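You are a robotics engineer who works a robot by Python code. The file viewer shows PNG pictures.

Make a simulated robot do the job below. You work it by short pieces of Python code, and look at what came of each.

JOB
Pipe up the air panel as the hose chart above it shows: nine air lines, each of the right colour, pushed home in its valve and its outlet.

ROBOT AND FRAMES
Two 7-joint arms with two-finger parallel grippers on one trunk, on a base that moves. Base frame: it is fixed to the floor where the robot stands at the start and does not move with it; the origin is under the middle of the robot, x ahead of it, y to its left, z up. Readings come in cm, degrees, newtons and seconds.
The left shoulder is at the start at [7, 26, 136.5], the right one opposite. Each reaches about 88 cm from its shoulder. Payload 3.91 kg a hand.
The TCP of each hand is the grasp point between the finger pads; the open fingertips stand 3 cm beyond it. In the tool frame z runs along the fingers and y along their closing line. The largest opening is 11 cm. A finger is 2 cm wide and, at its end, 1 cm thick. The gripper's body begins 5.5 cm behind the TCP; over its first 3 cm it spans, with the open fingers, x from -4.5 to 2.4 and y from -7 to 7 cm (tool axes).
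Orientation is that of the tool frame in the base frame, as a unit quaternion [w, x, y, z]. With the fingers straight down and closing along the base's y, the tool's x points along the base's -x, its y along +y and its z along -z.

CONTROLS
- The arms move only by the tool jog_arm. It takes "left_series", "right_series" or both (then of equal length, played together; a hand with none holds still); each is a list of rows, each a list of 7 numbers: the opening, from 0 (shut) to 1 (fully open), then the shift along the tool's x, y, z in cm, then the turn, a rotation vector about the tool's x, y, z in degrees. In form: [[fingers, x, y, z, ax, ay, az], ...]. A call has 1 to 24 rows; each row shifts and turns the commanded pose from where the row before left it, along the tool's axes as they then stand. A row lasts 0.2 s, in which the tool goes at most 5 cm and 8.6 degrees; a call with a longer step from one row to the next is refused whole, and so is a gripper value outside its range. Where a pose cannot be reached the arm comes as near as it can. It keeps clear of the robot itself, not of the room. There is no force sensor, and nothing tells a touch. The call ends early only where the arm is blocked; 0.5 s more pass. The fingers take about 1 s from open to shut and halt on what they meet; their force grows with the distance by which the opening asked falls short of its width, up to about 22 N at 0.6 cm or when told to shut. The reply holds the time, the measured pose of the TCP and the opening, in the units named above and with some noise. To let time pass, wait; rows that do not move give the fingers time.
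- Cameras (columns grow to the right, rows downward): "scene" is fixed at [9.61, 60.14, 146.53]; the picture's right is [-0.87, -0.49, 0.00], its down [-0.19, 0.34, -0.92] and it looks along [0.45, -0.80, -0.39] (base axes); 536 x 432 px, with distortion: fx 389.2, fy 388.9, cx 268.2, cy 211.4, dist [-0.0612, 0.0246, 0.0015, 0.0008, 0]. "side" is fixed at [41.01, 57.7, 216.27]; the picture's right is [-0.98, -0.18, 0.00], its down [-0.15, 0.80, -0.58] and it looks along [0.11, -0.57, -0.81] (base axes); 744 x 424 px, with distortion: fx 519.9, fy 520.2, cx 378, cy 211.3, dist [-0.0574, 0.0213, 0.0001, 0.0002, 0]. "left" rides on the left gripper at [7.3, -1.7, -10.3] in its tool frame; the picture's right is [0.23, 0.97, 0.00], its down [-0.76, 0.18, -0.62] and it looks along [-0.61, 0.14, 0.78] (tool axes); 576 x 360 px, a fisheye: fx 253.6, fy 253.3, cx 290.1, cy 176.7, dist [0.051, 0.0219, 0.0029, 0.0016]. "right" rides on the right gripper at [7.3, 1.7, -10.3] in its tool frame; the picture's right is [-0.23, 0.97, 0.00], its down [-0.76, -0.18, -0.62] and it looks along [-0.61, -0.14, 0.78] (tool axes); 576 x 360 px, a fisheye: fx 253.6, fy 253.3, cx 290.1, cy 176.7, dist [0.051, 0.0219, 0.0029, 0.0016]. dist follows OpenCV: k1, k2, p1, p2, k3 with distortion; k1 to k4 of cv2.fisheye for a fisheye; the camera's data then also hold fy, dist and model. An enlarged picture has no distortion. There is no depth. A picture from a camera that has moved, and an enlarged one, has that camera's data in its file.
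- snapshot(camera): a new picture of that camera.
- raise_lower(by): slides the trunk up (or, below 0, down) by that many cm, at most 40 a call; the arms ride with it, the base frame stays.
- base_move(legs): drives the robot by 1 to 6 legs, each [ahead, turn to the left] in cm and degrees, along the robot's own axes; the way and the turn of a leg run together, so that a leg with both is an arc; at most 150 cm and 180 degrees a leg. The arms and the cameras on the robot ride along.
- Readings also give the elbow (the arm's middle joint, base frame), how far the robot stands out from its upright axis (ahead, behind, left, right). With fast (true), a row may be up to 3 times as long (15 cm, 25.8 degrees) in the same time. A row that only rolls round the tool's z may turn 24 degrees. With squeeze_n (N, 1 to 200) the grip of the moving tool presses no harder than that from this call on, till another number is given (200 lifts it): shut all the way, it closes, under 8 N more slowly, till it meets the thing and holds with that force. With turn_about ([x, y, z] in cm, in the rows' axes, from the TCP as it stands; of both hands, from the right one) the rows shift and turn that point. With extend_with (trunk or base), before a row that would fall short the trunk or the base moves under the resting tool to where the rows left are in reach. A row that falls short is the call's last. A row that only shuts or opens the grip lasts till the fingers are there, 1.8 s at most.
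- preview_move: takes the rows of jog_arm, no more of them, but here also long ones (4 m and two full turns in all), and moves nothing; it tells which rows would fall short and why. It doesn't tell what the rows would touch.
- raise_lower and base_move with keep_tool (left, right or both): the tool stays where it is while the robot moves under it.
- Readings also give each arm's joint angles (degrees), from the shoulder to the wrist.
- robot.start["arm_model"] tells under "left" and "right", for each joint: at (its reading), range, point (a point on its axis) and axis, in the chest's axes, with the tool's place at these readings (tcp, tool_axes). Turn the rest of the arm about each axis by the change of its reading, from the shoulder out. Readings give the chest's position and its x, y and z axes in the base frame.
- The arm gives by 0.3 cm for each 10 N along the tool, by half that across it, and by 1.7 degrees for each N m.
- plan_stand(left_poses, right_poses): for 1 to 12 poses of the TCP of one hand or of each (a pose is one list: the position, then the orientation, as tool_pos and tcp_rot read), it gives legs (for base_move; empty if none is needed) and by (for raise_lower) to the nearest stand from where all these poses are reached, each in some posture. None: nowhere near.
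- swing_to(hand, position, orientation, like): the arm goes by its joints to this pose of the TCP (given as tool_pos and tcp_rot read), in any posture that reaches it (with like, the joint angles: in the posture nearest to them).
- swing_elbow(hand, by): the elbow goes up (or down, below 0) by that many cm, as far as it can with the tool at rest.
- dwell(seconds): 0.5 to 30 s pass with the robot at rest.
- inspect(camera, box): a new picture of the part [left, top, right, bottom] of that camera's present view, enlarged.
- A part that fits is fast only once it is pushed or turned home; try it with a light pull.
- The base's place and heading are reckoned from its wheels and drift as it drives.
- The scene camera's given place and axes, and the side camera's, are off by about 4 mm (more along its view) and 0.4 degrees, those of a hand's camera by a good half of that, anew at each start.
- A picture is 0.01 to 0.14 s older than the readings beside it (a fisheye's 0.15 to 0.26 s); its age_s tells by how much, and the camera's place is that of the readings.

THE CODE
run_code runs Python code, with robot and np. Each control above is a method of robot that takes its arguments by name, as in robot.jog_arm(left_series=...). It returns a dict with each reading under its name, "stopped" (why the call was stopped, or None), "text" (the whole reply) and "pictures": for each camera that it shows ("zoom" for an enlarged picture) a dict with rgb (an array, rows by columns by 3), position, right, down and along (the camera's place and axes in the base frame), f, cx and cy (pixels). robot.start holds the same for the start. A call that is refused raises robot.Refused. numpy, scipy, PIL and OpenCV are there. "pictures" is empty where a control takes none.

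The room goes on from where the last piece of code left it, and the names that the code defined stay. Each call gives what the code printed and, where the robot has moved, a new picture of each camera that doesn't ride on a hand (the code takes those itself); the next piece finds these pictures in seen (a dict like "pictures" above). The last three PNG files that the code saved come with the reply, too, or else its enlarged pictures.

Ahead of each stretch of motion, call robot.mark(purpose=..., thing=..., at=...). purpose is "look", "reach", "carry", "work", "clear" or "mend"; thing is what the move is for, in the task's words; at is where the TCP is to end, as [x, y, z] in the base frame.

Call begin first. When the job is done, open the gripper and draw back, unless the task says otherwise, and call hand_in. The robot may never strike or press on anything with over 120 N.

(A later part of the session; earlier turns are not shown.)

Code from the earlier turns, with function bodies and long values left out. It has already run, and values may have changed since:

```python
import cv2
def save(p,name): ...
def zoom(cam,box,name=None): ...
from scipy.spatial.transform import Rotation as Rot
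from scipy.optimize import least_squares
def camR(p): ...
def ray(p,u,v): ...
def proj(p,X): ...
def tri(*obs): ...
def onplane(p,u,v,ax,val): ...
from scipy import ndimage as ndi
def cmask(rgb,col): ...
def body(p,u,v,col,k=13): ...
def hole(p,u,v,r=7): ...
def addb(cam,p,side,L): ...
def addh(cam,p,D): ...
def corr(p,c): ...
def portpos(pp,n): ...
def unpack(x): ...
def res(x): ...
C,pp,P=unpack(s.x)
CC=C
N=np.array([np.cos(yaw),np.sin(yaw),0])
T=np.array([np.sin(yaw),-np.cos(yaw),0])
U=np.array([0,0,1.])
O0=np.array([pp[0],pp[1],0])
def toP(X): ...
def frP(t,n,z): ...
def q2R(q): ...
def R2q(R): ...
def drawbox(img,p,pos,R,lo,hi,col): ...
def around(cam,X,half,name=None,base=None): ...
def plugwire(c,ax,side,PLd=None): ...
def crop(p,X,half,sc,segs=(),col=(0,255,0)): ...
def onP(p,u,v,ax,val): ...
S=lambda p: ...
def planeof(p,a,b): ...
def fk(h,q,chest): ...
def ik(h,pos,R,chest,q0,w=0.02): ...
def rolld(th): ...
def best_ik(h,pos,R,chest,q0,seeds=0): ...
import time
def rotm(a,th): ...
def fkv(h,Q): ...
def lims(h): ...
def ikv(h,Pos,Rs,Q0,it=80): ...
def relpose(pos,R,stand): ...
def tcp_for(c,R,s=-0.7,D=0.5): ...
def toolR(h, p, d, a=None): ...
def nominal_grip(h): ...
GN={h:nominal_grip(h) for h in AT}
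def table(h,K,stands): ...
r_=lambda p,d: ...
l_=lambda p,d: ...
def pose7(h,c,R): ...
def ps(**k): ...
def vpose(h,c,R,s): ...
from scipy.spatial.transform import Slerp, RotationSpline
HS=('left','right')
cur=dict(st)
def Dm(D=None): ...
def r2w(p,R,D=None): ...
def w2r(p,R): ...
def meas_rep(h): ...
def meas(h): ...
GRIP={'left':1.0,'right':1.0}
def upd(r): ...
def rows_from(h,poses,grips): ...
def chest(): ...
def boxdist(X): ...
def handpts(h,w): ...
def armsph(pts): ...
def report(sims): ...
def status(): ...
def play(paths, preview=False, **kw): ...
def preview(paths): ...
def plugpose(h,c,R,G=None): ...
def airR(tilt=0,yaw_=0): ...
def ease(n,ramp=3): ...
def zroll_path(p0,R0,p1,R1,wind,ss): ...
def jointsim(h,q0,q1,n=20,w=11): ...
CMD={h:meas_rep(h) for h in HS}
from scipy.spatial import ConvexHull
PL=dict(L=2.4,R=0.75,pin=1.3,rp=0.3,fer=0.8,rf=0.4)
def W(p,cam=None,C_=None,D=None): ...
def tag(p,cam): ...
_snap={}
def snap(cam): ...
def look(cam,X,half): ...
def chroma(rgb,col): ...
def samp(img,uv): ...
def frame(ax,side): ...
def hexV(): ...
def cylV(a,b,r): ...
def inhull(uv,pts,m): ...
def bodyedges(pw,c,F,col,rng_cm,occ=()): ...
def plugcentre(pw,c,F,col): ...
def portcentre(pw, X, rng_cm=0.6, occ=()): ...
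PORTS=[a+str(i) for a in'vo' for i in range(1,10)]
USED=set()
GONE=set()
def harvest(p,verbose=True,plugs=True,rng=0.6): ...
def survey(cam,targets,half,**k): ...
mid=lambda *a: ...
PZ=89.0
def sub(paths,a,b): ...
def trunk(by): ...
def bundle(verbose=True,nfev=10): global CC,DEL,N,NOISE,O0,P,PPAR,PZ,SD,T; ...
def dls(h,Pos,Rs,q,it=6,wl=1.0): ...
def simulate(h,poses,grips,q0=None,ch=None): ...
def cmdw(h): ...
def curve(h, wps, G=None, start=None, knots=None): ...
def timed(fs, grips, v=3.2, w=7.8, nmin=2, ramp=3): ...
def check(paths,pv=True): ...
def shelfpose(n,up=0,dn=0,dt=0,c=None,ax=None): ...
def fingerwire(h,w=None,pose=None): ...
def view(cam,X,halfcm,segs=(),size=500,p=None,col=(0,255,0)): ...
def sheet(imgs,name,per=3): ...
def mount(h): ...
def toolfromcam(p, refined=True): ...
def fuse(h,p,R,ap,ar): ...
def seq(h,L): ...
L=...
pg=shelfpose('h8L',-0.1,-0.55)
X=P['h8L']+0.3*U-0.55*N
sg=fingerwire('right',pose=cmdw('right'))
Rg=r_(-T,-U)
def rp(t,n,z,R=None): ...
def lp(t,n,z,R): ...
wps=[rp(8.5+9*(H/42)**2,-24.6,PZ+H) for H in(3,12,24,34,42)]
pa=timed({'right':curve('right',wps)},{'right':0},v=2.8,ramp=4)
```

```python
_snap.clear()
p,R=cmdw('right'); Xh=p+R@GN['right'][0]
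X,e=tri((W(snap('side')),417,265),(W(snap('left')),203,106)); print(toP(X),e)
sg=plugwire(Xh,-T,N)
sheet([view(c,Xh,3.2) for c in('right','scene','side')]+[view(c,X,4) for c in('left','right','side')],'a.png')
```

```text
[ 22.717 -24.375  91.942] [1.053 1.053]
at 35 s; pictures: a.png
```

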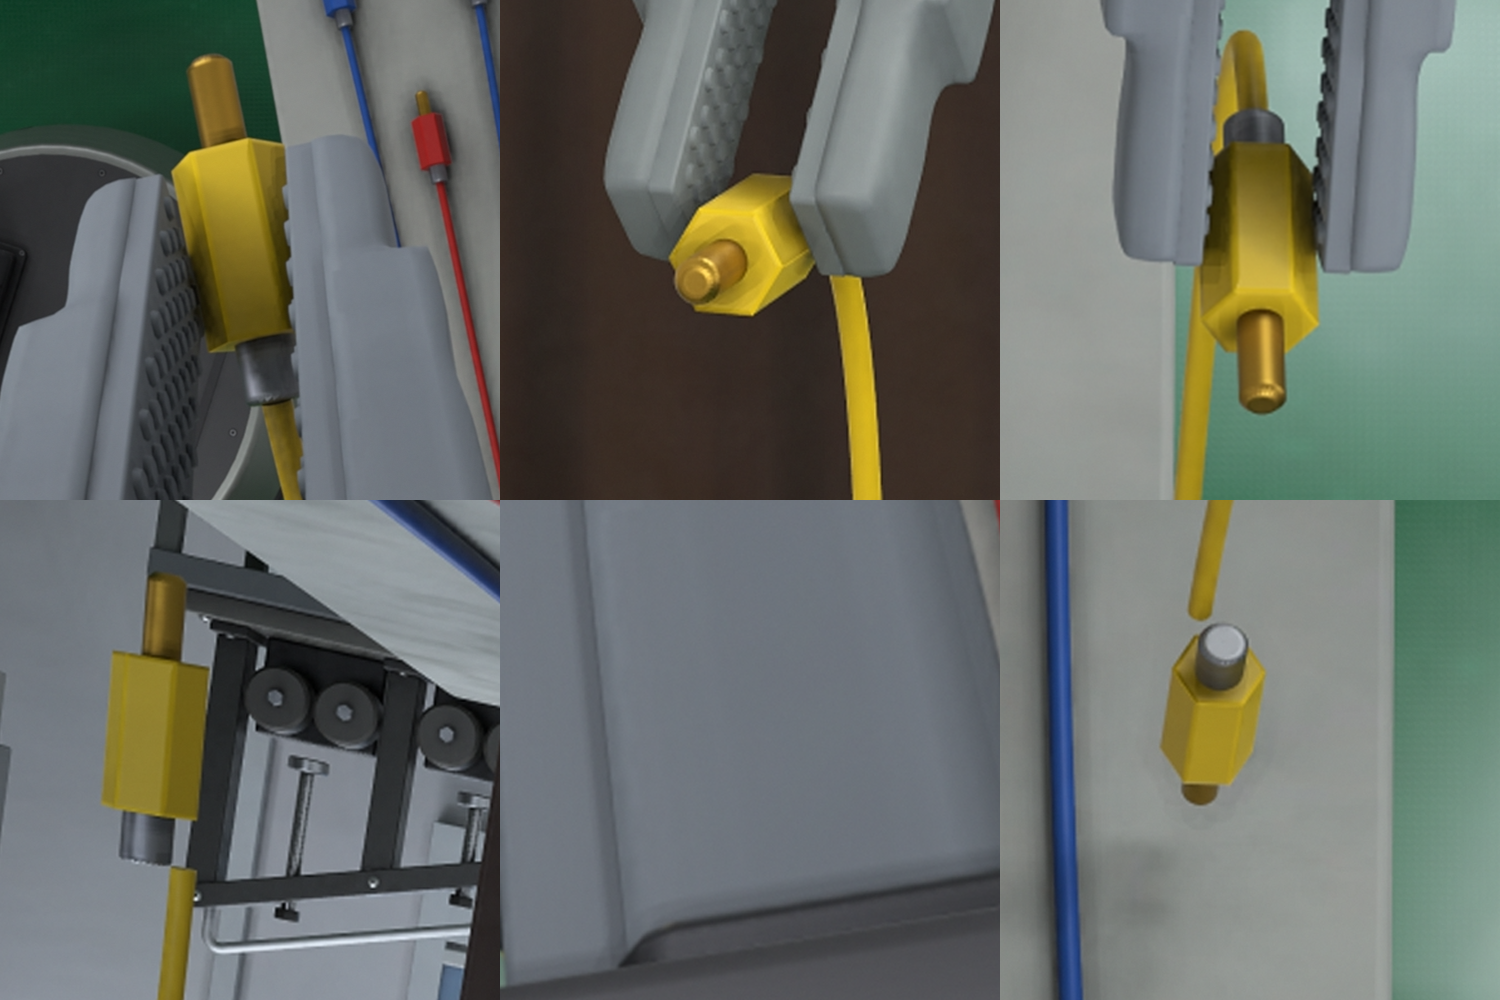

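```python
def pinV():
    a=PL['L']/2; r=PL['rp']; e=a+PL['pin']; k=np.arange(24)*np.pi/12; V=[]
    for x,rr in((a,r),(e-0.14,r),(e-0.04,r-0.045),(e,r-0.14)): V+=[[x,rr*np.cos(t),rr*np.sin(t)] for t in k]
    return np.array(V)
def raybox(o,X,pose,lo,hi):
    p,R=pose; a=R.T@(o-p); d=(X-p)@R-a
    with np.errstate(divide='ignore',invalid='ignore'):
        t1=(np.array(lo)-a)/d; t2=(np.array(hi)-a)/d
    tn=np.minimum(t1,t2).max(1); tf=np.maximum(t1,t2).min(1)
    return (tn<tf)&(tn<1)&(tf>0)
def edges2(pw,c,F,col,rng_cm,hands=(),usepin=True):
    parts={'body':(hexV(),col),'pin':(pinV(),'y')}; uvs={k:proj(pw,V@F.T+c) for k,(V,_) in parts.items()}
    fer=proj(pw,cylV(-PL['L']/2-PL['fer'],-PL['L']/2,PL['rf'])@F.T+c)
    px=pw['f']/((c-pw['position'])@pw['along']); rp=max(2.5,rng_cm*px); out=[]; Hh,Ww=pw['rgb'].shape[:2]
    for k,(V,cl) in parts.items():
        if k=='pin' and not usepin: continue
        key='ch'+cl
        if key not in pw: pw[key]=ndi.gaussian_filter(chroma(pw['rgb'],cl),0.8)
        ch=pw[key]; uv=uvs[k]; h=ConvexHull(uv).vertices; ctr=uv.mean(0); Ls=[];Ns=[]
        for i,j in zip(h,np.roll(h,-1)):
            e=uv[j]-uv[i]; ln=np.linalg.norm(e)
            if ln<(4 if k=='body' else 0.03*px): continue
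            nr=np.array([e[1],-e[0]])/ln; nr*=np.sign(nr@(uv[i]-ctr)); m=int(np.clip(ln/px/0.1,1,24))
            for f in (np.linspace(0.12,0.88,m) if m>1 else [0.5]): Ls.append(V[i]*(1-f)+V[j]*f); Ns.append(nr)
        if not Ls: continue
        Ls=np.array(Ls); Ns=np.array(Ns); X=Ls@F.T+c; q=np.atleast_2d(proj(pw,X)); ok=(q[:,0]>rp+3)&(q[:,0]<Ww-rp-3)&(q[:,1]>rp+3)&(q[:,1]<Hh-rp-3)
        ok&=~inhull(q,uvs['pin' if k=='body' else 'body'],0.07*px)
        if k=='body': ok&=~inhull(q,fer,0.05*px)
        for pose,w in hands:
            for lo,hi in(([-1.05,w/2-0.02,-6],[1.05,w/2+1.3,3.0]),([-1.05,-w/2-1.3,-6],[1.05,-w/2+0.02,3.0]),([-2.5,-5.7,-12],[2.5,5.7,-5.4])): ok&=~raybox(pw['position'],X,pose,lo,hi)
        s=np.arange(-rp-2,rp+2,0.25)
        for l,nr,qq in zip(Ls[ok],Ns[ok],q[ok]):
            pr=samp(ch,qq+s[:,None]*nr); base=pr.min(); top=pr.max()
            if top-base<12: continue
            idx=np.nonzero(pr>base+max(7,0.25*(top-base)))[0]; brk=np.nonzero(np.diff(idx)>1)[0]; kk=idx[brk[0]] if len(brk) else idx[-1]
            if kk>=len(s)-5 or idx[0]>len(s)//2: continue
            g=-np.gradient(pr); a,b=max(0,kk-14),min(len(s),kk+8); gg=np.clip(g[a:b]-0.4*g[a:b].max(),0,None)
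            if gg.sum()>0: out.append((l,qq+nr*(gg@s[a:b]/gg.sum()),nr,k=='pin'))
    return out
def fitplug(views,c,F,col,hands=(),sig=None,rngs=(0.5,0.35,0.2,0.12,0.08),prior=None,usepin=True,verbose=True):
    # views: world-frame pictures; sig: per-view uncertainty (cm) of its sideways place
    sig=sig or [0.001]+[0.08]*(len(views)-1); views=[dict(v) for v in views]; c0=c.copy(); F0=F.copy(); sh=np.zeros((len(views),2)); cxy=[(v['cx'],v['cy']) for v in views]
    for rg in rngs:
        E=[]
        for v,s_,xy in zip(views,sh,cxy):
            px=v['f']/((c-v['position'])@v['along']); v['cx'],v['cy']=xy+s_*px; e=edges2(v,c,F,col,rg,hands,usepin); v['cx'],v['cy']=xy
            E.append((px,[np.array([a[i] for a in e]) for i in range(4)]) if len(e)>3 else None)
        def rs(x):
            c2=c+x[:3]; F2=F@Rot.from_rotvec(x[3:6]).as_matrix(); r=[]; s2=x[6:].reshape(-1,2)
            for v,e,s_ in zip(views,E,s2):
                if e is None: continue
                px,(L,M,Nn,isp)=e; d=((M-proj(v,L@F2.T+c2)-s_*px)*Nn).sum(1)/(px*np.hypot(max(0.012,rg*0.12),0.5/px)); r.append(np.sign(d)*np.sqrt(2*np.log1p(d**2/2)))
            r.append((s2/np.array(sig)[:,None]).ravel()); r.append((c2-c0)/3); r.append(Rot.from_matrix(F0.T@F2).as_rotvec()/0.6)
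            if prior: r.append(prior(c2,F2))
            return np.concatenate(r)
        s=least_squares(rs,np.r_[np.zeros(6),sh.ravel()]); c=c+s.x[:3]; F=F@Rot.from_rotvec(s.x[3:6]).as_matrix(); sh=s.x[6:].reshape(-1,2)
    cov=np.linalg.inv(s.jac.T@s.jac); ns=[0 if e is None else len(e[1][0]) for e in E]
    if verbose: print('fit n',ns,'med',np.median(np.abs(s.fun)).round(2),'sd',np.sqrt(np.diag(cov))[:3],np.degrees(np.sqrt(np.diag(cov))[3:6]).round(1),'shifts',sh.round(2).tolist())
    return c,F,sh
def zoomat(cam,X,halfcm=3.2):
    p0=W(snap(cam)); d=np.linalg.norm(X-p0['position']); return look(cam,X,max(12,halfcm*p0['f']/d*1.1))
def toolw(p): return r2w(*toolfromcam(p,False))
def pitchF(F,deg,ax): return Rot.from_rotvec(ax*np.radians(deg)).as_matrix()@F
_snap.clear()
zs=[zoomat(c,Xh) for c in('right','scene','side')]; tp=toolw(zs[0])
F0=pitchF(frame(-T,N),-8,-N); print(F0[:,0])
c,F,sh=fitplug([W(z) for z in zs],tp[0]+tp[1]@GN['right'][0],F0,'y',hands=[(tp,1.4)])
print('in tool',tp[1].T@(c-tp[0]),tp[1].T@F[:,0],'pitch',np.degrees(np.arcsin(F[2,0])))
sheet([view(None,c,3.2,plugwire(c,F[:,0],F[:,1]),p=z,col=(255,0,0)) for z in zs],'a.png')
```

```text
[-0.118  0.983  0.139]
fit n [39, 36, 45] med 0.4 sd [0.009 0.011 0.034] [0.8 0.2 0.2] shifts [[0.0, -0.0], [-0.01, -0.13], [0.04, -0.11]]
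in tool [-0.277 -0.12   2.855] [ 0.765 -0.028  0.644] pitch 0.3862241609031938
at 38 s; pictures: a.png
```

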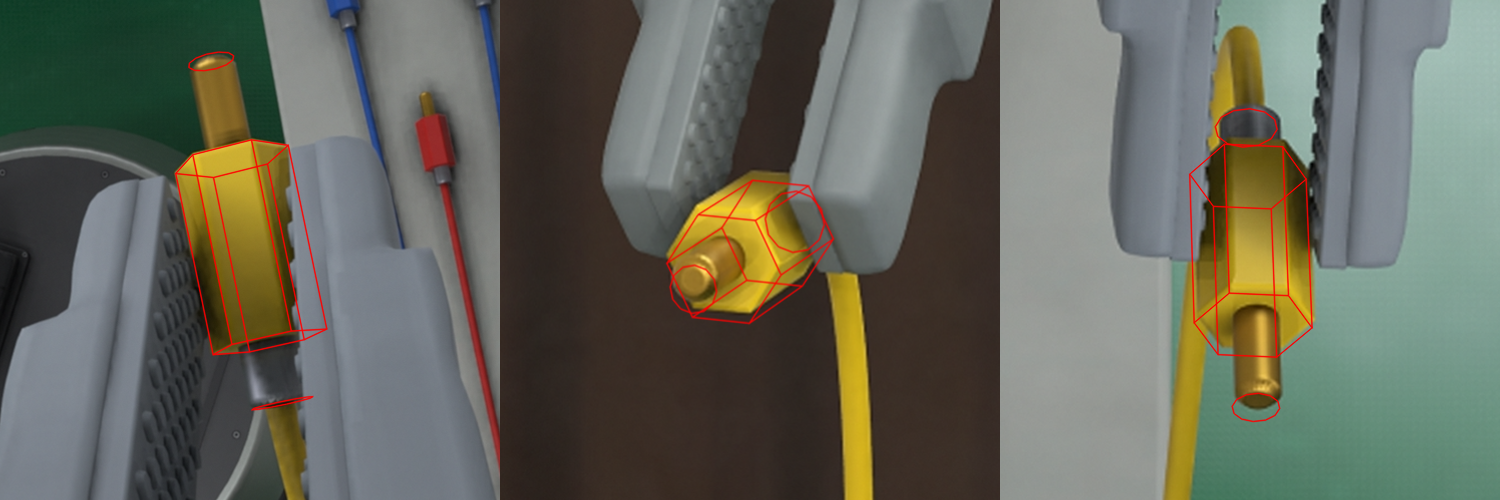

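```python
import re
def tnow(r):
    return r.get('taken') or r['text']
ims=[];tr=[]
u,v=proj(W(snap('left')),X); u2,v2=proj(W(snap('side')),X)
for i in range(8):
    r=robot.inspect(camera='left',box=[int(u-25),int(v-25),int(u+25),int(v+25)]); z=tag(r['pictures']['zoom'],'left')
    r2=robot.inspect(camera='side',box=[int(u2-22),int(v2-22),int(u2+22),int(v2+22)]); z2_=tag(r2['pictures']['zoom'],'side')
    cs=[]
    for zz_ in(z,z2_):
        m=cv2.morphologyEx(cmask(zz_['rgb'],'y').astype(np.uint8),cv2.MORPH_OPEN,np.ones((25,25),np.uint8)); yy,xx=np.nonzero(m); cs.append((W(zz_),xx.mean(),yy.mean()))
    Xi,e=tri(*cs); print(r['text'][:60].replace('\n',' '),toP(Xi),e)
    if i<6: ims.append(cv2.resize(z['rgb'],(400,400)))
    time.sleep(0.05)
sheet(ims,'a.png')
```

```text
8.47 times; it has an f, cx and cy of its own [ 23.465 -24.519  92.028] [0.09 0.09]
8.47 times; it has an f, cx and cy of its own [ 23.709 -24.29   92.03 ] [0.022 0.022]
8.47 times; it has an f, cx and cy of its own [ 23.71  -24.29   92.029] [0.022 0.022]
8.47 times; it has an f, cx and cy of its own [ 23.71  -24.29   92.029] [0.022 0.022]
8.47 times; it has an f, cx and cy of its own [ 23.713 -24.289  92.025] [0.021 0.021]
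8.47 times; it has an f, cx and cy of its own [ 23.711 -24.29   92.028] [0.022 0.022]
8.47 times; it has an f, cx and cy of its own [ 23.71  -24.29   92.029] [0.022 0.022]
8.47 times; it has an f, cx and cy of its own [ 23.712 -24.289  92.025] [0.021 0.021]
at 41 s; pictures: a.png
```

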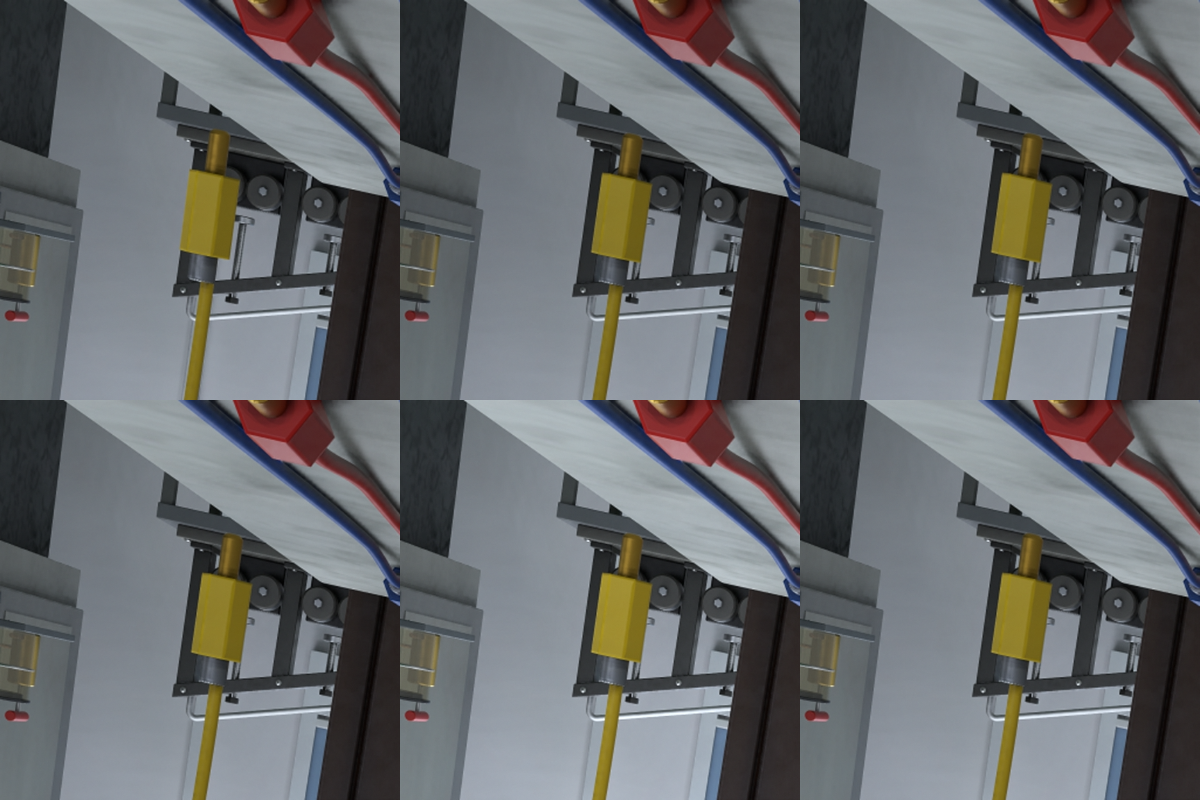

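```python
Xd=frP(23.6,-24.4,92.03)
for yw in(0,-15,-30):
    Ra=airR(0,yw); d=np.cos(np.radians(yw))*T+np.sin(np.radians(yw))*N
    pre=plugpose('left',Xd-4.5*d+0.5*U,Ra); t_,n_,z_=toP(Xd-4.5*d)
    wps=[lp(4,-15,95,airR(-18,yw*0.6)),pre]
    pa=timed({'left':curve('left',wps)},{'left':5/11}); print(yw,toP(O0+Ra[:,2])); check(pa)
```

```text
0 [ 0.669 -0.    -0.743]
rows 14
left err 0.00 margin 2 q_end [ 102.   25. -132.  141.  -15.  -44.  110.] el [ 58.  22. 127.] {'Hshelf': (3.51, 13), 'Avalves': (5.3, 13), 'Awall': (1.55, 11)}
right err 0.00 margin 14 q_end [119.  13. -68.  94. -70.  48. -98.] el [ 29. -44. 141.] {}
arm-arm 17.2 at 13
preview: every row is in reach
-15 [ 0.646 -0.173 -0.743]
rows 14
left err 0.00 margin 8 q_end [  99.   33. -126.  134.  -18.  -23.   93.] el [ 57.  27. 126.] {'Hshelf': (3.51, 13), 'Avalves': (5.77, 13), 'Awall': (1.54, 13)}
right err 0.00 margin 14 q_end [119.  13. -68.  94. -70.  48. -98.] el [ 29. -44. 141.] {}
arm-arm 18.5 at 13
preview: every row is in reach
-30 [ 0.579 -0.335 -0.743]
rows 14
left err 0.00 margin 15 q_end [  99.   34. -123.  126.  -21.   -4.   80.] el [ 57.  27. 125.] {'Hshelf': (3.51, 13), 'Hlowrail': (5.68, 8), 'Huprail': (5.13, 8), 'Alowrail': (5.98, 8), 'Auprail': (4.79, 9), 'Avalves': (4.22, 13), 'Awall': (1.55, 13)}
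right err 0.00 margin 14 q_end [119.  13. -68.  94. -70.  48. -98.] el [ 29. -44. 141.] {}
arm-arm 18.9 at 13
preview: every row is in reach
at 41 s; pictures: scene, side
```

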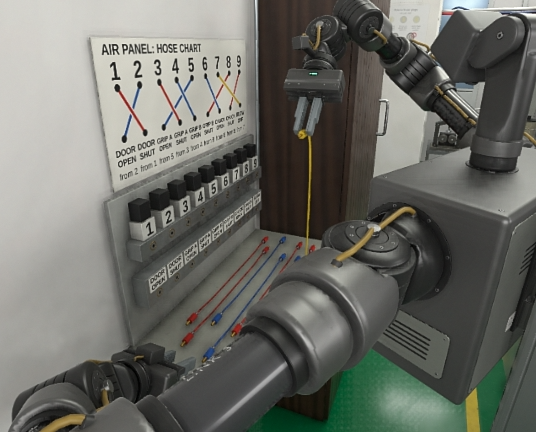

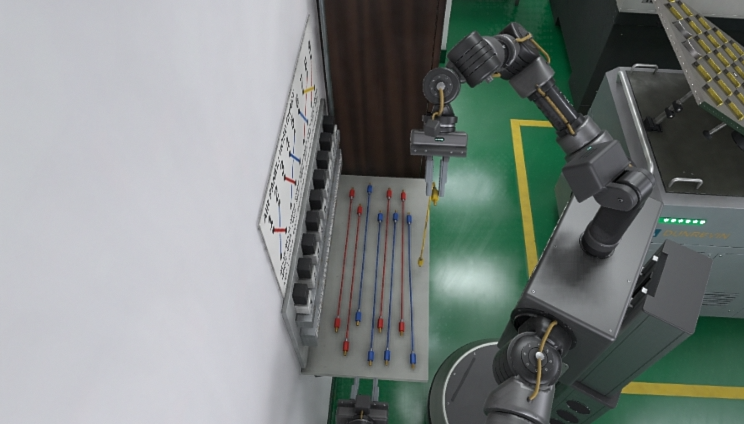

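```python
def advance(r):
    upd(r); _snap.clear()
_play=play
def play(paths,free=True,**kw):
    r=_play(paths,**kw); _snap.clear()
    if free and not r['stopped']:
        for h in HS: fuse(h,*meas_rep(h),0.3 if h in paths else 0.15,0.4 if h in paths else 0.2)
    return r
robot.mark(purpose='reach',thing='yellow air line, hanging plug',at=[float(x) for x in w2r(*plugpose('left',Xd,Ra))[0]])
play(pa); status()
def blob(z,col,X,k=0.75):
    pw=W(z); px=pw['f']/((X-pw['position'])@pw['along']); kk=max(3,int(k*px))
    m=cv2.morphologyEx(ndi.binary_fill_holes(cmask(z['rgb'],col)).astype(np.uint8),cv2.MORPH_OPEN,cv2.getStructuringElement(cv2.MORPH_ELLIPSE,(kk,kk))); lab,n=ndi.label(m)
    if n==0: return None
    cs=np.array(ndi.center_of_mass(m,lab,range(1,n+1)))[:,::-1]; i=np.linalg.norm(cs-proj(pw,X),axis=1).argmin(); return (pw,*cs[i])
zs=[zoomat(c,Xd,4) for c in('left','side')]
X,e=tri(*[blob(z,'y',Xd) for z in zs]); print(toP(X),e)
c,F,sh=fitplug([W(z) for z in zs],X,frame(-U,N),'y',hands=[(toolw(zs[0]),5)])
print(toP(c),toP(O0+F[:,0]),toP(O0+F[:,1]))
sheet([view(None,c,3.5,plugwire(c,F[:,0],F[:,1]),p=z,col=(255,0,0)) for z in zs],'a.png',2); save(snap('left'),'b.png')
```

```text
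left tcpP [ 18.608 -21.427  94.58 ] w 5.02 off [ 0.121 -0.006  0.036] [-0.1  -0.19  0.05] q [  96.   36. -118.  126.  -25.   -4.   79.] el [ 57.  29. 124.]
right tcpP [ 19.204 -24.546 133.09 ] w 1.37 off [ 0.008  0.046 -0.095] [ 0.14  0.08 -0.05] q [119.  13. -68.  94. -70.  47. -98.] el [ 30. -44. 141.]
t 44.7 chest [4.1, -0.62, 122.27] [4.04, -0.97, -21.0]
[ 23.773 -24.234  92.029] [0.113 0.113]
fit n [87, 59] med 0.24 sd [0.011 0.039 0.015] [0.4 0.2 0.1] shifts [[-0.0, 0.0], [-0.01, 0.11]]
[ 24.315 -24.348  92.02 ] [-0.026  0.006 -1.   ] [-0.014  1.     0.006]
at 45 s; pictures: scene, side, a.png, b.png
```

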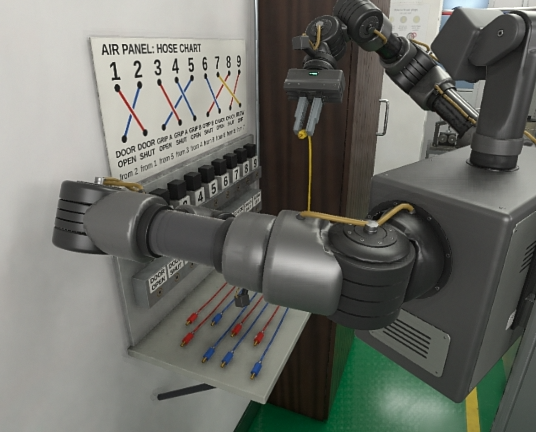

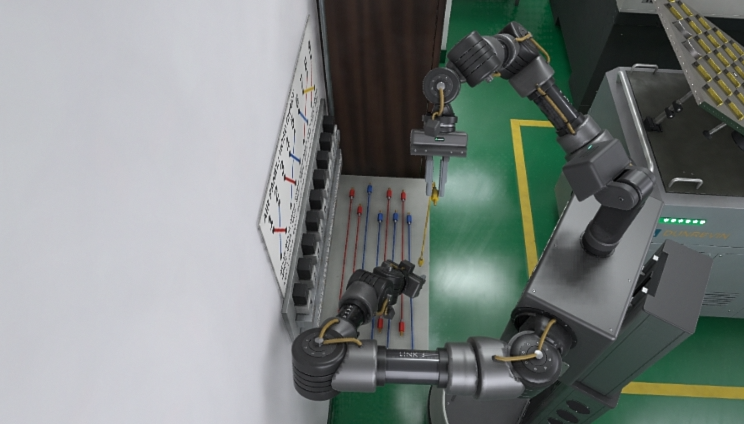

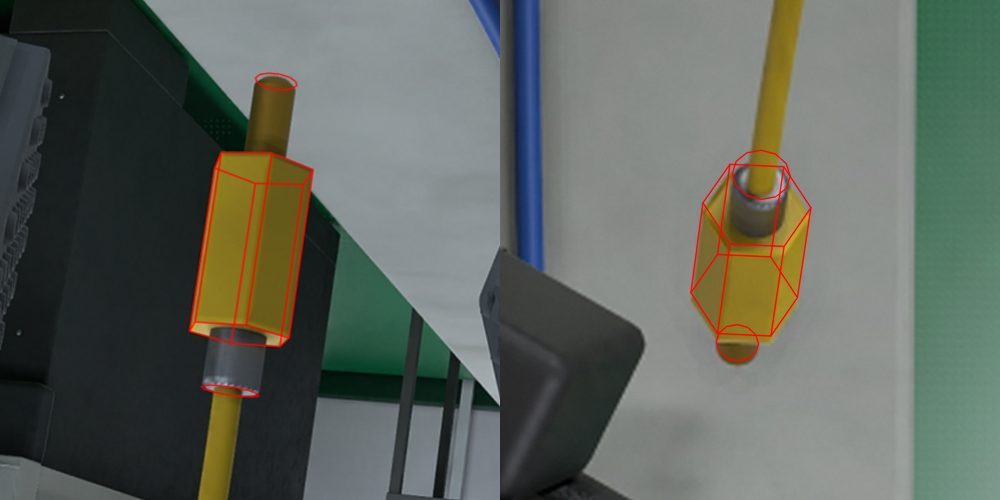

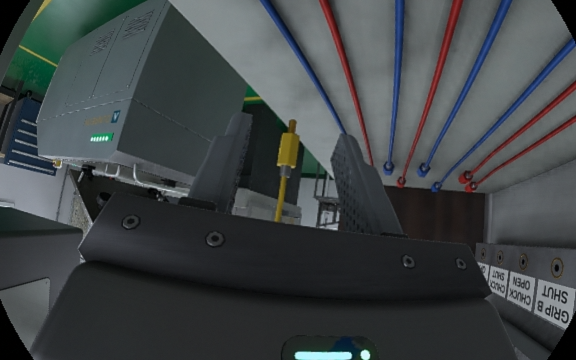

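```python
def airgrab(Xc,Ra,d,deep=0.25,w=4.0):
    tg=plugpose('left',Xc+deep*d,Ra)
    pa=timed({'left':curve('left',[tg])},{'left':[(0,GRIP['left']),(1,w/11)]},v=1.8,nmin=4)
    ps_,g=pa['left']; pa={'left':(ps_+[tg],g+[0])}
    return play(pa)
airgrab(frP(23.7,-24.35,92.02),Ra,d); status()
def inhand(h,col,cams2,F0=None,show='a.png',G0=None,prior_y=True):
    z0=zoomat(h,cmdw(h)[0]+cmdw(h)[1]@(GN[h][0] if G0 is None else G0),3.0); tp=toolw(z0); c0=tp[0]+tp[1]@(GN[h][0] if G0 is None else G0)
    zs=[z0]+[z for z in(zoomat(c,c0) for c in cams2) if z is not None]
    hands=[(tp,cur[h+'_width'])]
    ax=tp[1]@GN[h][1]; yv=tp[1][:,1]
    if F0 is None:
        ang=0 if cur[h+'_width']>1.32 else 30; F0=frame(ax,Rot.from_rotvec(ax*np.radians(ang)).apply(yv))
    else: F0=tp[1]@F0
    b=blob(z0,col,c0,0.6)
    if b is not None and G0 is None:
        o,dd=ray(*b); c0=o+dd*np.linalg.norm(c0-o)
    c,F,sh=fitplug([W(z) for z in zs],c0,F0,col,hands=hands)
    G=tp[1].T@(c-tp[0]); Ft=tp[1].T@F
    print(h,'in tool',G,'axis',Ft[:,0],'a',np.degrees(np.arctan2(Ft[2,0],Ft[0,0])).round(1),'yaw',np.degrees(Ft[1,0]).round(1),'roll',np.degrees(np.arccos(np.clip(abs(Ft[1,1]),0,1))).round(0))
    ims=[]
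    for z,s_ in zip(zs,sh):
        z2=dict(z); pw=W(z); px=pw['f']/((c-pw['position'])@pw['along']); z2['cx']+=s_[0]*px; z2['cy']+=s_[1]*px; ims.append(view(None,c,3.2,plugwire(c,F[:,0],F[:,1]),p=z2,col=(0,255,0)))
    if show: sheet(ims,show,len(ims))
    return G,Ft
IH={}
IH['left']=inhand('left','y',['side','scene'])
```

```text
left tcpP [ 22.502 -23.721  93.95 ] w 1.21 off [-0.102  0.015 -0.048] [0.1  0.02 0.01] q [  93.   28. -116.  123.  -26.   -8.   83.] el [ 58.  23. 123.]
right tcpP [ 19.235 -24.54  133.08 ] w 1.37 off [ 0.033  0.044 -0.089] [ 0.11  0.06 -0.04] q [119.  13. -68.  94. -70.  47. -98.] el [ 30. -44. 141.]
t 46.8 chest [4.11, -0.64, 122.27] [4.04, -0.97, -21.0]
fit n [39, 0, 0] med 0.1 sd [0.048 0.167 0.08 ] [2.3 0.7 0.8] shifts [[-0.0, 0.0], [0.0, 0.0], [0.0, 0.0]]
left in tool [-0.117  0.043  3.16 ] axis [0.719 0.005 0.695] a 44.0 yaw 0.3 roll 35.0
at 47 s; pictures: scene, side, a.png
```

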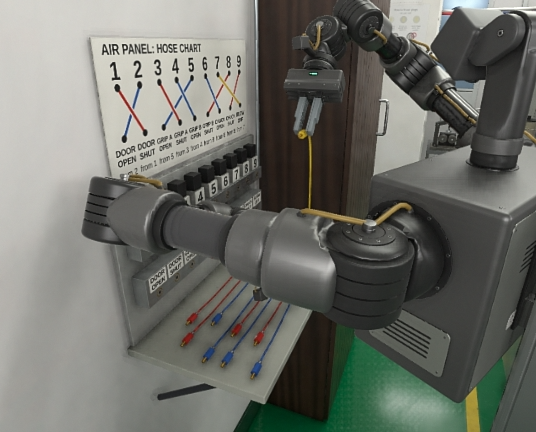

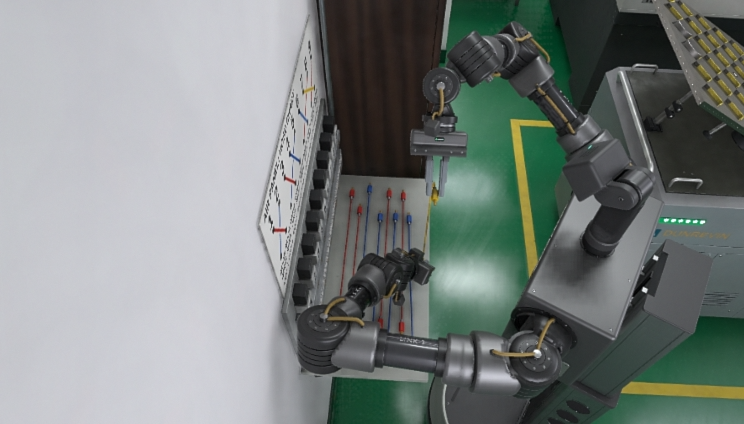

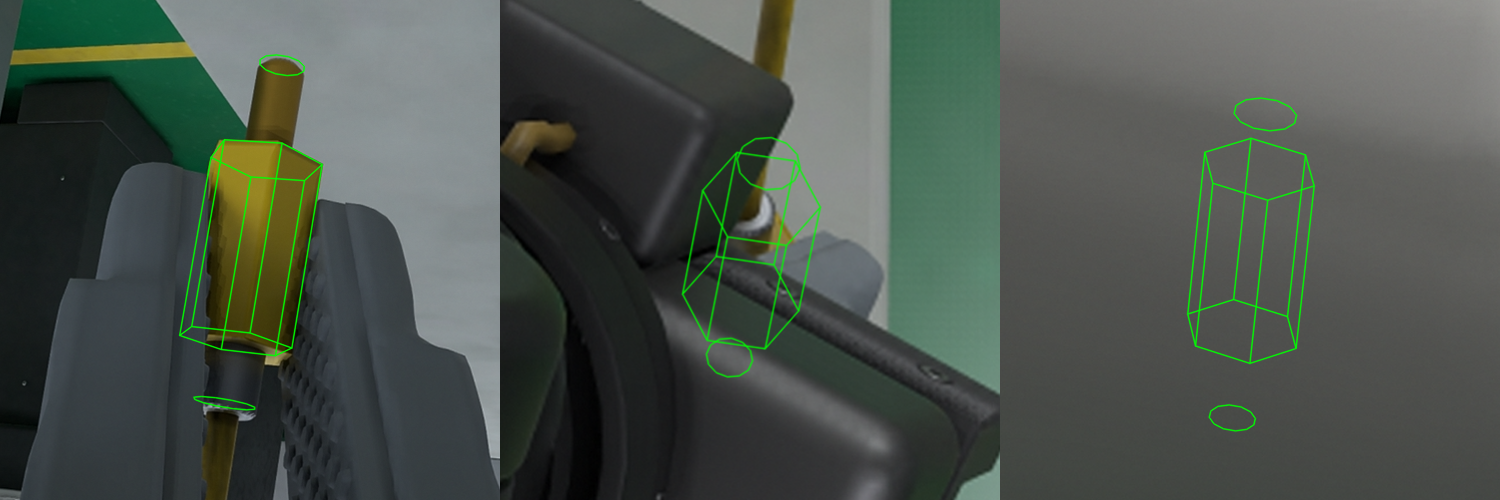

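```python
IH['right']=(np.array([-0.277,-0.12,2.855]),frame(np.array([0.765,-0.028,0.644]),np.array([0,1.,0])))
IH['left']=(np.array([0.25,0.05,2.55]),frame(GN['left'][1],np.array([0.37,0.87,-0.33])))
def heldpose(h,c,roll,p=None):
    G,Ft=IH[h]; p=N if p is None else p; R=toolR(h,p,rolld(roll)); a=R@Ft[:,0]; ax=np.cross(a,p); R=Rot.from_rotvec(ax/np.linalg.norm(ax)*np.arcsin(np.linalg.norm(ax))).as_matrix()@R if np.linalg.norm(ax)>1e-9 else R
    return c-R@G,R
def between(a,b,s,c,h):
    R=Slerp([0,1],Rot.from_matrix([a[1],b[1]]))(s).as_matrix(); return c-R@GN[h][0],R
tl=heldpose('left',P['o9']-4.0*N,85); tr=heldpose('right',frP(46,-13,118),5)
wl=[between(cmdw('left'),tl,0.55,frP(37,-17,98.5),'left'),between(cmdw('left'),tl,0.95,frP(48,-8,99.2),'left'),tl]
wr=[between(cmdw('right'),tr,0.55,frP(34,-21,127),'right'),tr]
pa=timed({'left':curve('left',wl,knots=[0,0.5,0.85,1]),'right':curve('right',wr,knots=[0,0.5,1])},{},v=2.6,w=6.5,ramp=4)
check(pa)
def rear(h,pose): G,Ft=IH[h]; return pose[0]+pose[1]@(G-2.0*Ft[:,0])
print([round(np.linalg.norm(rear('left',a)-rear('right',b)),1) for a,b in zip(pa['left'][0],pa['right'][0])])
```

```text
rows 21
left err 0.00 margin 1 q_end [  95.  -21. -140.   73.  -29.  -68.   75.] el [ 47.  -6. 123.] {'Hshelf': (3.12, 0), 'Hlowrail': (3.16, 20), 'Auprail': (5.6, 0), 'Avalves': (2.97, 2), 'Awall': (1.36, 0)}
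right err 0.00 margin 8 q_end [117.  31. -90. 109. -75.  -8. -38.] el [ 24. -54. 138.] {}
arm-arm 9.1 at 9
preview: every row is in reach
[np.float64(36.9), np.float64(36.4), np.float64(35.5), np.float64(34.3), np.float64(33.1), np.float64(31.8), np.float64(30.7), np.float64(29.7), np.float64(28.8), np.float64(28.0), np.float64(27.4), np.float64(26.8), np.float64(26.2), np.float64(25.6), np.float64(25.0), np.float64(24.3), np.float64(23.4), np.float64(22.5), np.float64(21.8), np.float64(21.4), np.float64(21.3)]
at 47 s; pictures: scene, side
```

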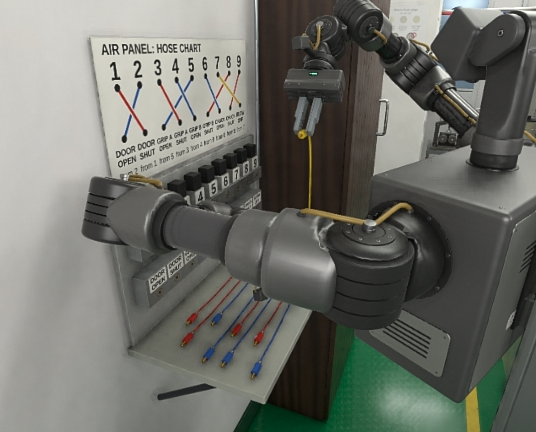

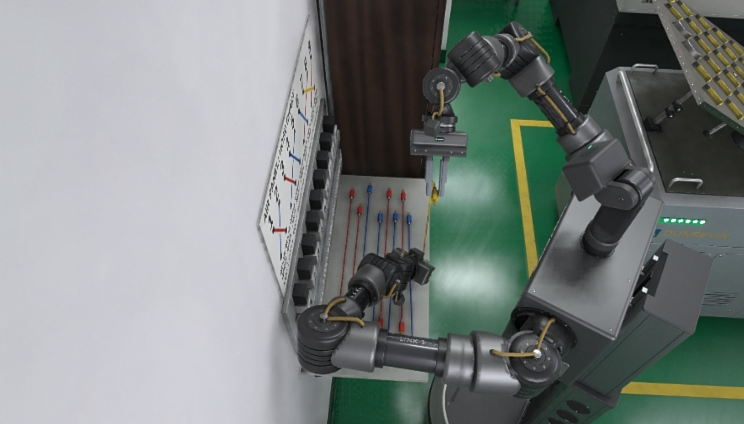

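```python
cp,cR=chest()
def swivel(h,pose,q,target_z,ch=None):
    cp,cR=ch or chest(); q=np.array(q,float); Pos=cR.T@(pose[0]-cp); Rs=cR.T@pose[1]
    for i in range(200):
        p,R,pts,axs=[a[0] for a in fkv(h,q[None])]; z=(cR@pts[3]+cp)[2]
        if abs(z-target_z)<0.3: break
        J=np.c_[np.cross(axs,p-pts),axs*30].T; nv=np.linalg.svd(J)[2][-1]; dz_=np.cross(axs[:3],pts[3]-pts[:3])[:,2]@nv[:3]
        q2,e,m,_=dls(h,Pos,Rs,q+np.sign(dz_*(target_z-z))*nv*1.5,it=3,wl=0)
        if e>0.05: break
        q=q2
    return q
for roll in(70,85,100):
    tl=heldpose('left',P['o9']-4.0*N,roll); home=heldpose('left',P['o9']-0.9*N,roll)
    wl=[between(cmdw('left'),tl,0.55,frP(37,-17,98.5),'left'),between(cmdw('left'),tl,0.95,frP(48,-8,99.2),'left'),tl]
    f=curve('left',wl,knots=[0,0.5,0.85,1]); s=simulate('left',[f(x) for x in ease(21,4)]+[home],[0]*22); print(roll,s[-2]['q'].round(),s[-1]['q'].round(),round(s[-1]['e'],2),s[-1]['el'].round())
    for ez in(117,111,105):
        q=swivel('left',tl,s[-2]['q'],ez); s2=simulate('left',[home],[0],q0=q); print('   ',ez,s2[0]['q'].round(),round(s2[0]['m']),s2[0]['el'].round())
```

```text
70 [  98.  -20. -133.   73.  -38.  -57.   66.] [  98.  -18. -137.   70.  -32.  -53.   63.] 0.0 [ 48.  -5. 125.]
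    117 [  85.   -5. -114.   72.  -10.  -62.   17.] 18 [ 52.   2. 118.]
    111 [  74.   -2. -101.   72.   10.  -62.  -17.] 21 [ 52.   4. 111.]
    105 [ 63.  -3. -87.  71.  25. -58. -46.] 20 [ 50.   4. 105.]
85 [  95.  -21. -140.   73.  -29.  -68.   75.] [  96.  -20. -144.   69.  -23.  -64.   73.] 0.0 [ 48.  -5. 123.]
    117 [  85.   -8. -128.   70.   13.  -66.   21.] 15 [ 52.   1. 117.]
    111 [  74.   -4. -115.   68.   31.  -60.  -10.] 19 [ 52.   3. 111.]
    105 [ 64.  -3. -99.  66.  40. -51. -34.] 20 [ 49.   4. 105.]
100 [  91.  -23. -146.   68.  -22.  -77.   84.] [  91.  -22. -147.   64.  -15.  -73.   81.] 2.05 [ 47.  -6. 120.]
    117 [  85.  -14. -144.   64.   21.  -72.   40.] 3 [ 50.  -2. 117.]
    111 [  75.  -10. -131.   59.   45.  -62.    6.] 13 [ 50.   0. 111.]
    105 [  65.   -8. -113.   56.   52.  -49.  -17.] 15 [ 48.   2. 105.]
at 47 s; pictures: none, as the robot has not moved
```

```python
ROLL={'left':78,'right':0}
tl=heldpose('left',P['o9']-4.2*N,78)
wl=[between(cmdw('left'),tl,0.55,frP(37,-17,98.5),'left'),between(cmdw('left'),tl,0.95,frP(48,-8,99.2),'left'),tl]
pa=timed({'left':curve('left',wl,knots=[0,0.5,0.85,1]),'right':curve('right',wr,knots=[0,0.5,1])},{},v=2.6,w=6.5,ramp=4)
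if check(pa):
    robot.mark(purpose='carry',thing='yellow air line to outlet BLOW OFF',at=[float(x) for x in w2r(*tl)[0]])
    r=play(pa); status()
    if not r['stopped']:
        r=robot.swing_elbow(hand='left',by=-9); advance(r); print(r['stopped']); status()
save(snap('left'),'a.png'); save(snap('right'),'b.png')
```

```text
rows 21
left err 0.00 margin 2 q_end [  97.  -20. -136.   73.  -34.  -63.   71.] el [ 47.  -6. 124.] {'Hshelf': (3.12, 0), 'Hlowrail': (3.36, 20), 'Auprail': (5.62, 0), 'Avalves': (2.97, 2), 'Awall': (1.36, 0)}
right err 0.00 margin 8 q_end [117.  31. -90. 109. -75.  -8. -38.] el [ 24. -54. 138.] {}
arm-arm 8.1 at 9
preview: every row is in reach
left tcpP [48.204 -6.391 99.32 ] w 1.2 off [ 0.077 -0.09  -0.02 ] [ 0.03  0.12 -0.16] q [  93.  -14. -130.   75.  -23.  -67.   54.] el [ 49.  -3. 122.]
right tcpP [ 46.028 -14.564 120.3  ] w 1.39 off [ 0.112  0.047 -0.042] [-0.01  0.16  0.04] q [120.  30. -95. 109. -71.  -7. -37.] el [ 24. -54. 139.]
t 51.7 chest [3.96, -0.67, 122.42] [4.04, -0.97, -21.0]
None
left tcpP [48.235 -6.385 99.34 ] w 1.2 off [ 0.108 -0.084  0.   ] [ 0.03  0.12 -0.16] q [  78.   -4. -114.   76.   19.  -68.   -5.] el [ 52.   3. 113.]
right tcpP [ 46.037 -14.575 120.35 ] w 1.39 off [0.12  0.036 0.008] [-0.01  0.16  0.04] q [120.  30. -95. 108. -71.  -6. -38.] el [ 23. -53. 139.]
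t 53.4 chest [4.08, -0.76, 122.21] [4.04, -0.97, -21.0]
at 53 s; pictures: scene, side, a.png, b.png
```

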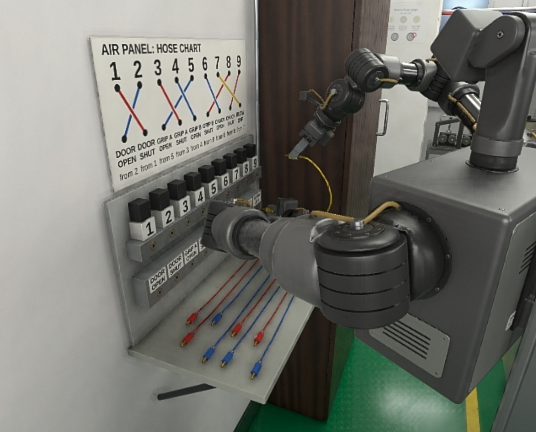

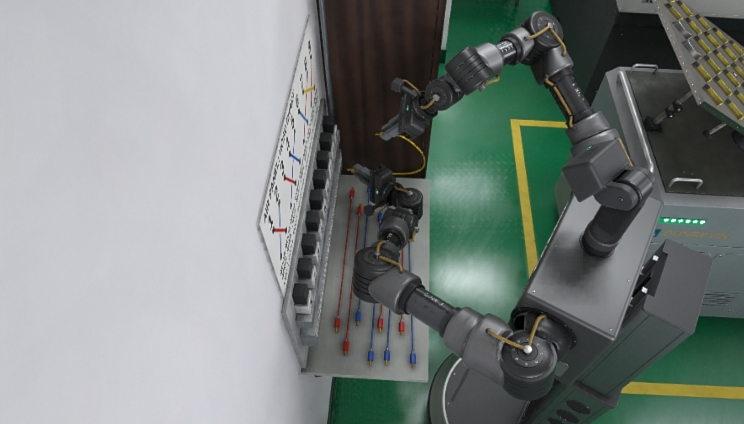

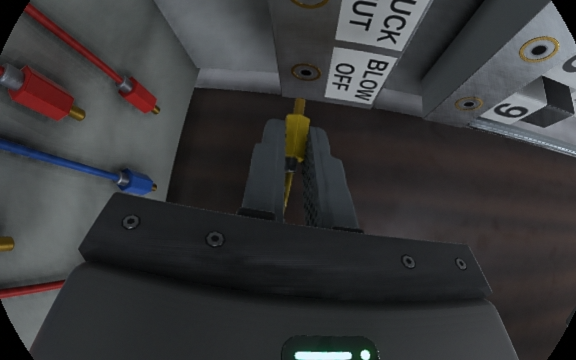

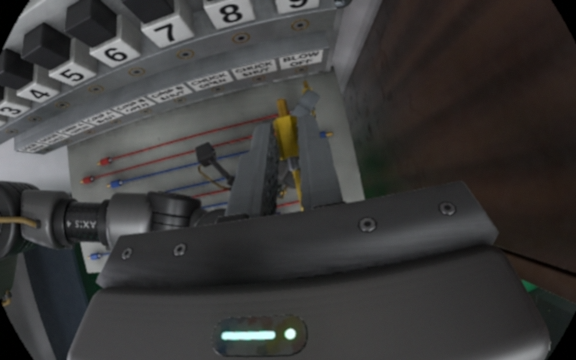

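```python
Xm=P['o9']-2.0*N
zs=[zoomat(c,Xm,3.5) for c in('left','right','side')]
def ring(X,r): 
    W_=[X+r*(np.cos(k*np.pi/12)*T+np.sin(k*np.pi/12)*U) for k in range(24)]; return [(W_[k],W_[(k+1)%24]) for k in range(24)]
sheet([view(None,Xm,3.5,p=z,size=600) for z in zs],'a.png')
z=zoomat('left',P['o8'],2); z2=zoomat('left',P['v8'],2); z3=zoomat('right',P['v8'],2)
sheet([view(None,X,1.5,p=zz_) for zz_,X in((z,P['o8']),(z2,P['v8']),(z3,P['v8']))],'b.png')
```

```text
Traceback (most recent call last):
  File "code56", line 8, in <module>
    sheet([view(None,X,1.5,p=zz_) for zz_,X in((z,P['o8']),(z2,P['v8']),(z3,P['v8']))],'b.png')
           ~~~~^^^^^^^^^^^^^^^^^^
  File "code41", line 55, in view
    p0=W(snap(cam)); d=np.linalg.norm(X-p0['position']); p=look(cam,X,max(12,halfcm*p0['f']/d*1.1))
         ~~~~^^^^^
  File "code30", line 18, in snap
    r=robot.snapshot(camera=cam); _snap[cam]=tag(r['pictures'][cam],cam); return _snap[cam]
Refused: no such camera
at 53 s; pictures: a.png
```

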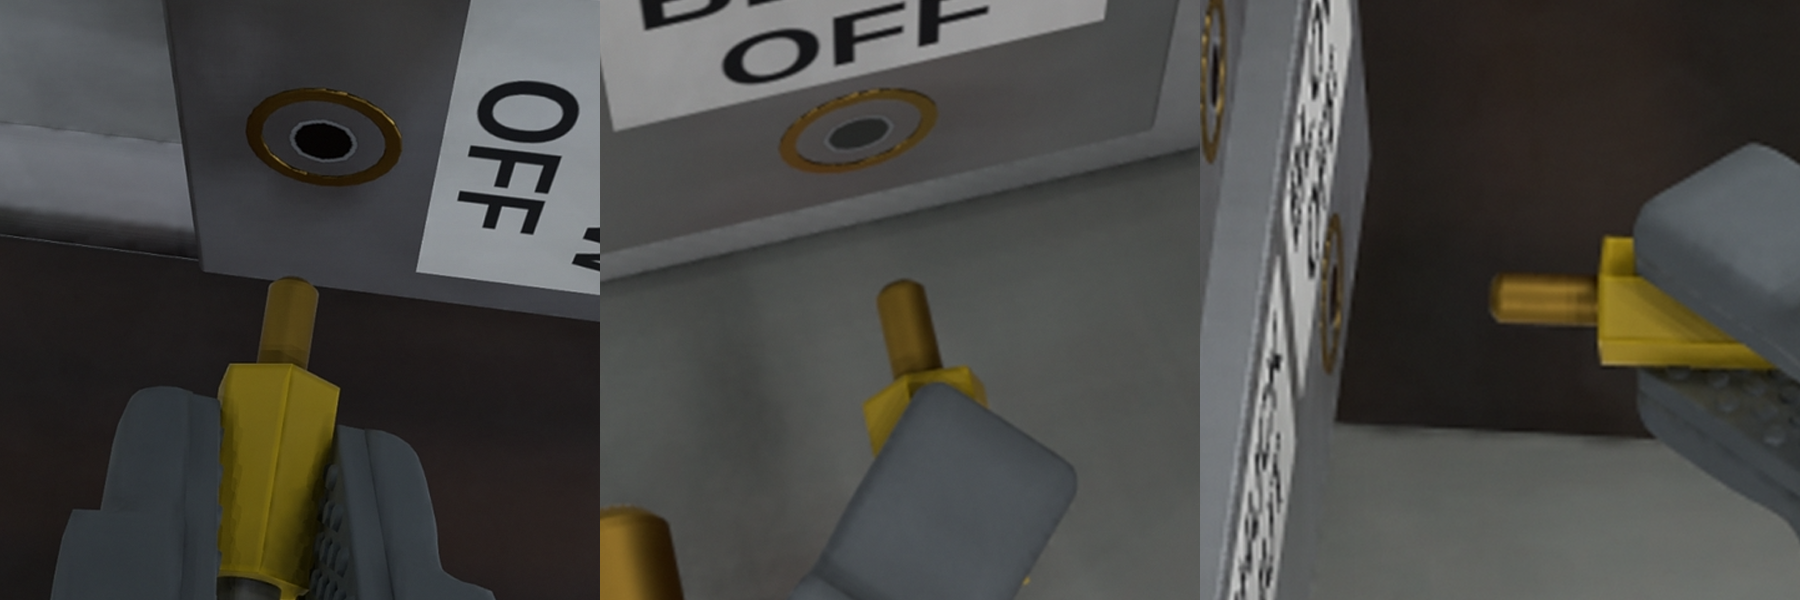

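```python
def localize(cam,port,z0=None,maxn=6,verbose=True):
    # pose correction of this camera (now) from the ports round 'port'
    z0=z0 or zoomat(cam,P[port]-2*N,3.5)
    if z0 is None: return None
    pw0=W(snap(cam)); obs=[]; done=set()
    def tryp(z):
        pw=W(z)
        for n in PORTS:
            if n in USED or n in done or (P[n]-pw['position'])@pw['along']<3: continue
            v=pw['position']-P[n]
            if -(v@N)/np.linalg.norm(v)<0.12: continue
            r=portcentre(pw,P[n],0.45)
            if r and 0.29<r[1]<0.39 and r[2]<0.014: obs.append((z,n,r[0])); done.add(n)
    tryp(z0)
    if cam in HS:
        k=0
        for n in sorted(PORTS,key=lambda n:np.linalg.norm(P[n]-P[port])):
            if n in USED or n in done: continue
            v=pw0['position']-P[n]
            if -(v@N)/np.linalg.norm(v)<0.12 or np.linalg.norm(v)>45: continue
            z=zoomat(cam,P[n],2.0)
            if z is None: continue
            k+=1; tryp(z)
            if k>=maxn or len(done)>=5: break
    s0=np.array([.09,.09,.09,.08,.08,.08]) if cam in HS else np.array([.04,.04,.04,.01,.01,.01])
    def rs(x):
        r=[x/s0]
        for z,n,uv in obs:
            pw=W(z,C_={cam:CC[cam]+x}); px=pw['f']/((P[n]-pw['position'])@pw['along']); e=(proj(pw,P[n])-uv)/np.hypot(0.25,px*(0.004 if n==port else 0.01)); r.append(np.sign(e)*np.sqrt(8*np.log1p(e**2/8)))
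        return np.concatenate(r)
    s=least_squares(rs,np.zeros(6))
    if verbose: print(cam,sorted(done),'corr',s.x.round(2),'res',np.abs(s.fun[6:]).max().round(1) if obs else None)
    return dict(cam=cam,x=s.x,z=z0,pw=W(z0,C_={cam:CC[cam]+s.x}),ports=done,obs=obs)
def aim(h,port,col,others,name='a.png',usepin=True,keep=True):
    tp=cmdw(h); G,Ft=IH[h]; c0=tp[0]+tp[1]@G; Xm=(c0+P[port])/2+0.3*N*0
    Ls=[l for l in(localize(c,port,zoomat(c,Xm,3.8)) for c in[h]+list(others)) if l]
    own=Ls[0]; q=corr(own['z'],own['x']); q['cam']=h; tp=r2w(*toolfromcam(q,False)); c0=tp[0]+tp[1]@G; F0=tp[1]@Ft
    hands=[(tp,cur[h+'_width'])]; oh='left' if h=='right' else 'right'; hands.append((cmdw(oh),cur[oh+'_width']))
    sig=[0.001]+[0.012 if port in l['ports'] else (0.03 if len(l['ports'])>1 or l['cam'] not in HS else 0.08) for l in Ls[1:]]
    c,F,sh=fitplug([l['pw'] for l in Ls],c0,F0,col,hands=hands,sig=sig,rngs=(0.35,0.25,0.15,0.1,0.07),usepin=usepin)
    ax=F[:,0]; tip=c+ax*(PL['L']/2+PL['pin'])-P[port]; e=np.array([tip@T,tip@N,tip[2]]); ang=np.degrees([ax@T,ax[2]])
    d=tp[0]-cmdw(h)[0]
    print('tip off (t,n,z)',e,'axis deg (t,z)',ang.round(2),'tool-cmd',np.array([d@T,d@N,d[2]]).round(2),'G',tp[1].T@(c-tp[0]))
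    if keep: IH[h]=(tp[1].T@(c-tp[0]),tp[1].T@F)
    ims=[]
    for l,s_ in zip(Ls,sh):
        pw=dict(l['pw']); px=pw['f']/((c-pw['position'])@pw['along']); pw['cx']+=s_[0]*px; pw['cy']+=s_[1]*px; half=3.4*px
        sg=plugwire(c,ax,F[:,1])+ring(P[port],0.34)+ring(P[port],0.93)
        ims.append(cv2.resize(crop(pw,Xm,half,275/half,sg),(550,550)))
    sheet(ims,name,len(ims))
    return dict(c=c,F=F,tp=tp,e=e,ang=ang,Ls=Ls)
A=aim('left','o9','y',['right','side'])
```

```text
left ['o9', 'v8', 'v9'] corr [ 0.01  0.09 -0.08  0.02 -0.   -0.  ] res 0.5
right ['o7', 'o8', 'o9', 'v8', 'v9'] corr [ 0.11 -0.   -0.02 -0.03 -0.05  0.01] res 0.5
side [] corr [0. 0. 0. 0. 0. 0.] res None
fit n [58, 39, 38] med 0.48 sd [0.008 0.014 0.005] [1.2 0.3 0.2] shifts [[0.0, -0.0], [0.0, 0.01], [0.05, -0.02]]
tip off (t,n,z) [ 0.093 -1.839 -0.069] axis deg (t,z) [-0.5   0.94] tool-cmd [ 0.05 -0.01  0.05] G [ 0.146 -0.083  2.525]
at 53 s; pictures: a.png
```

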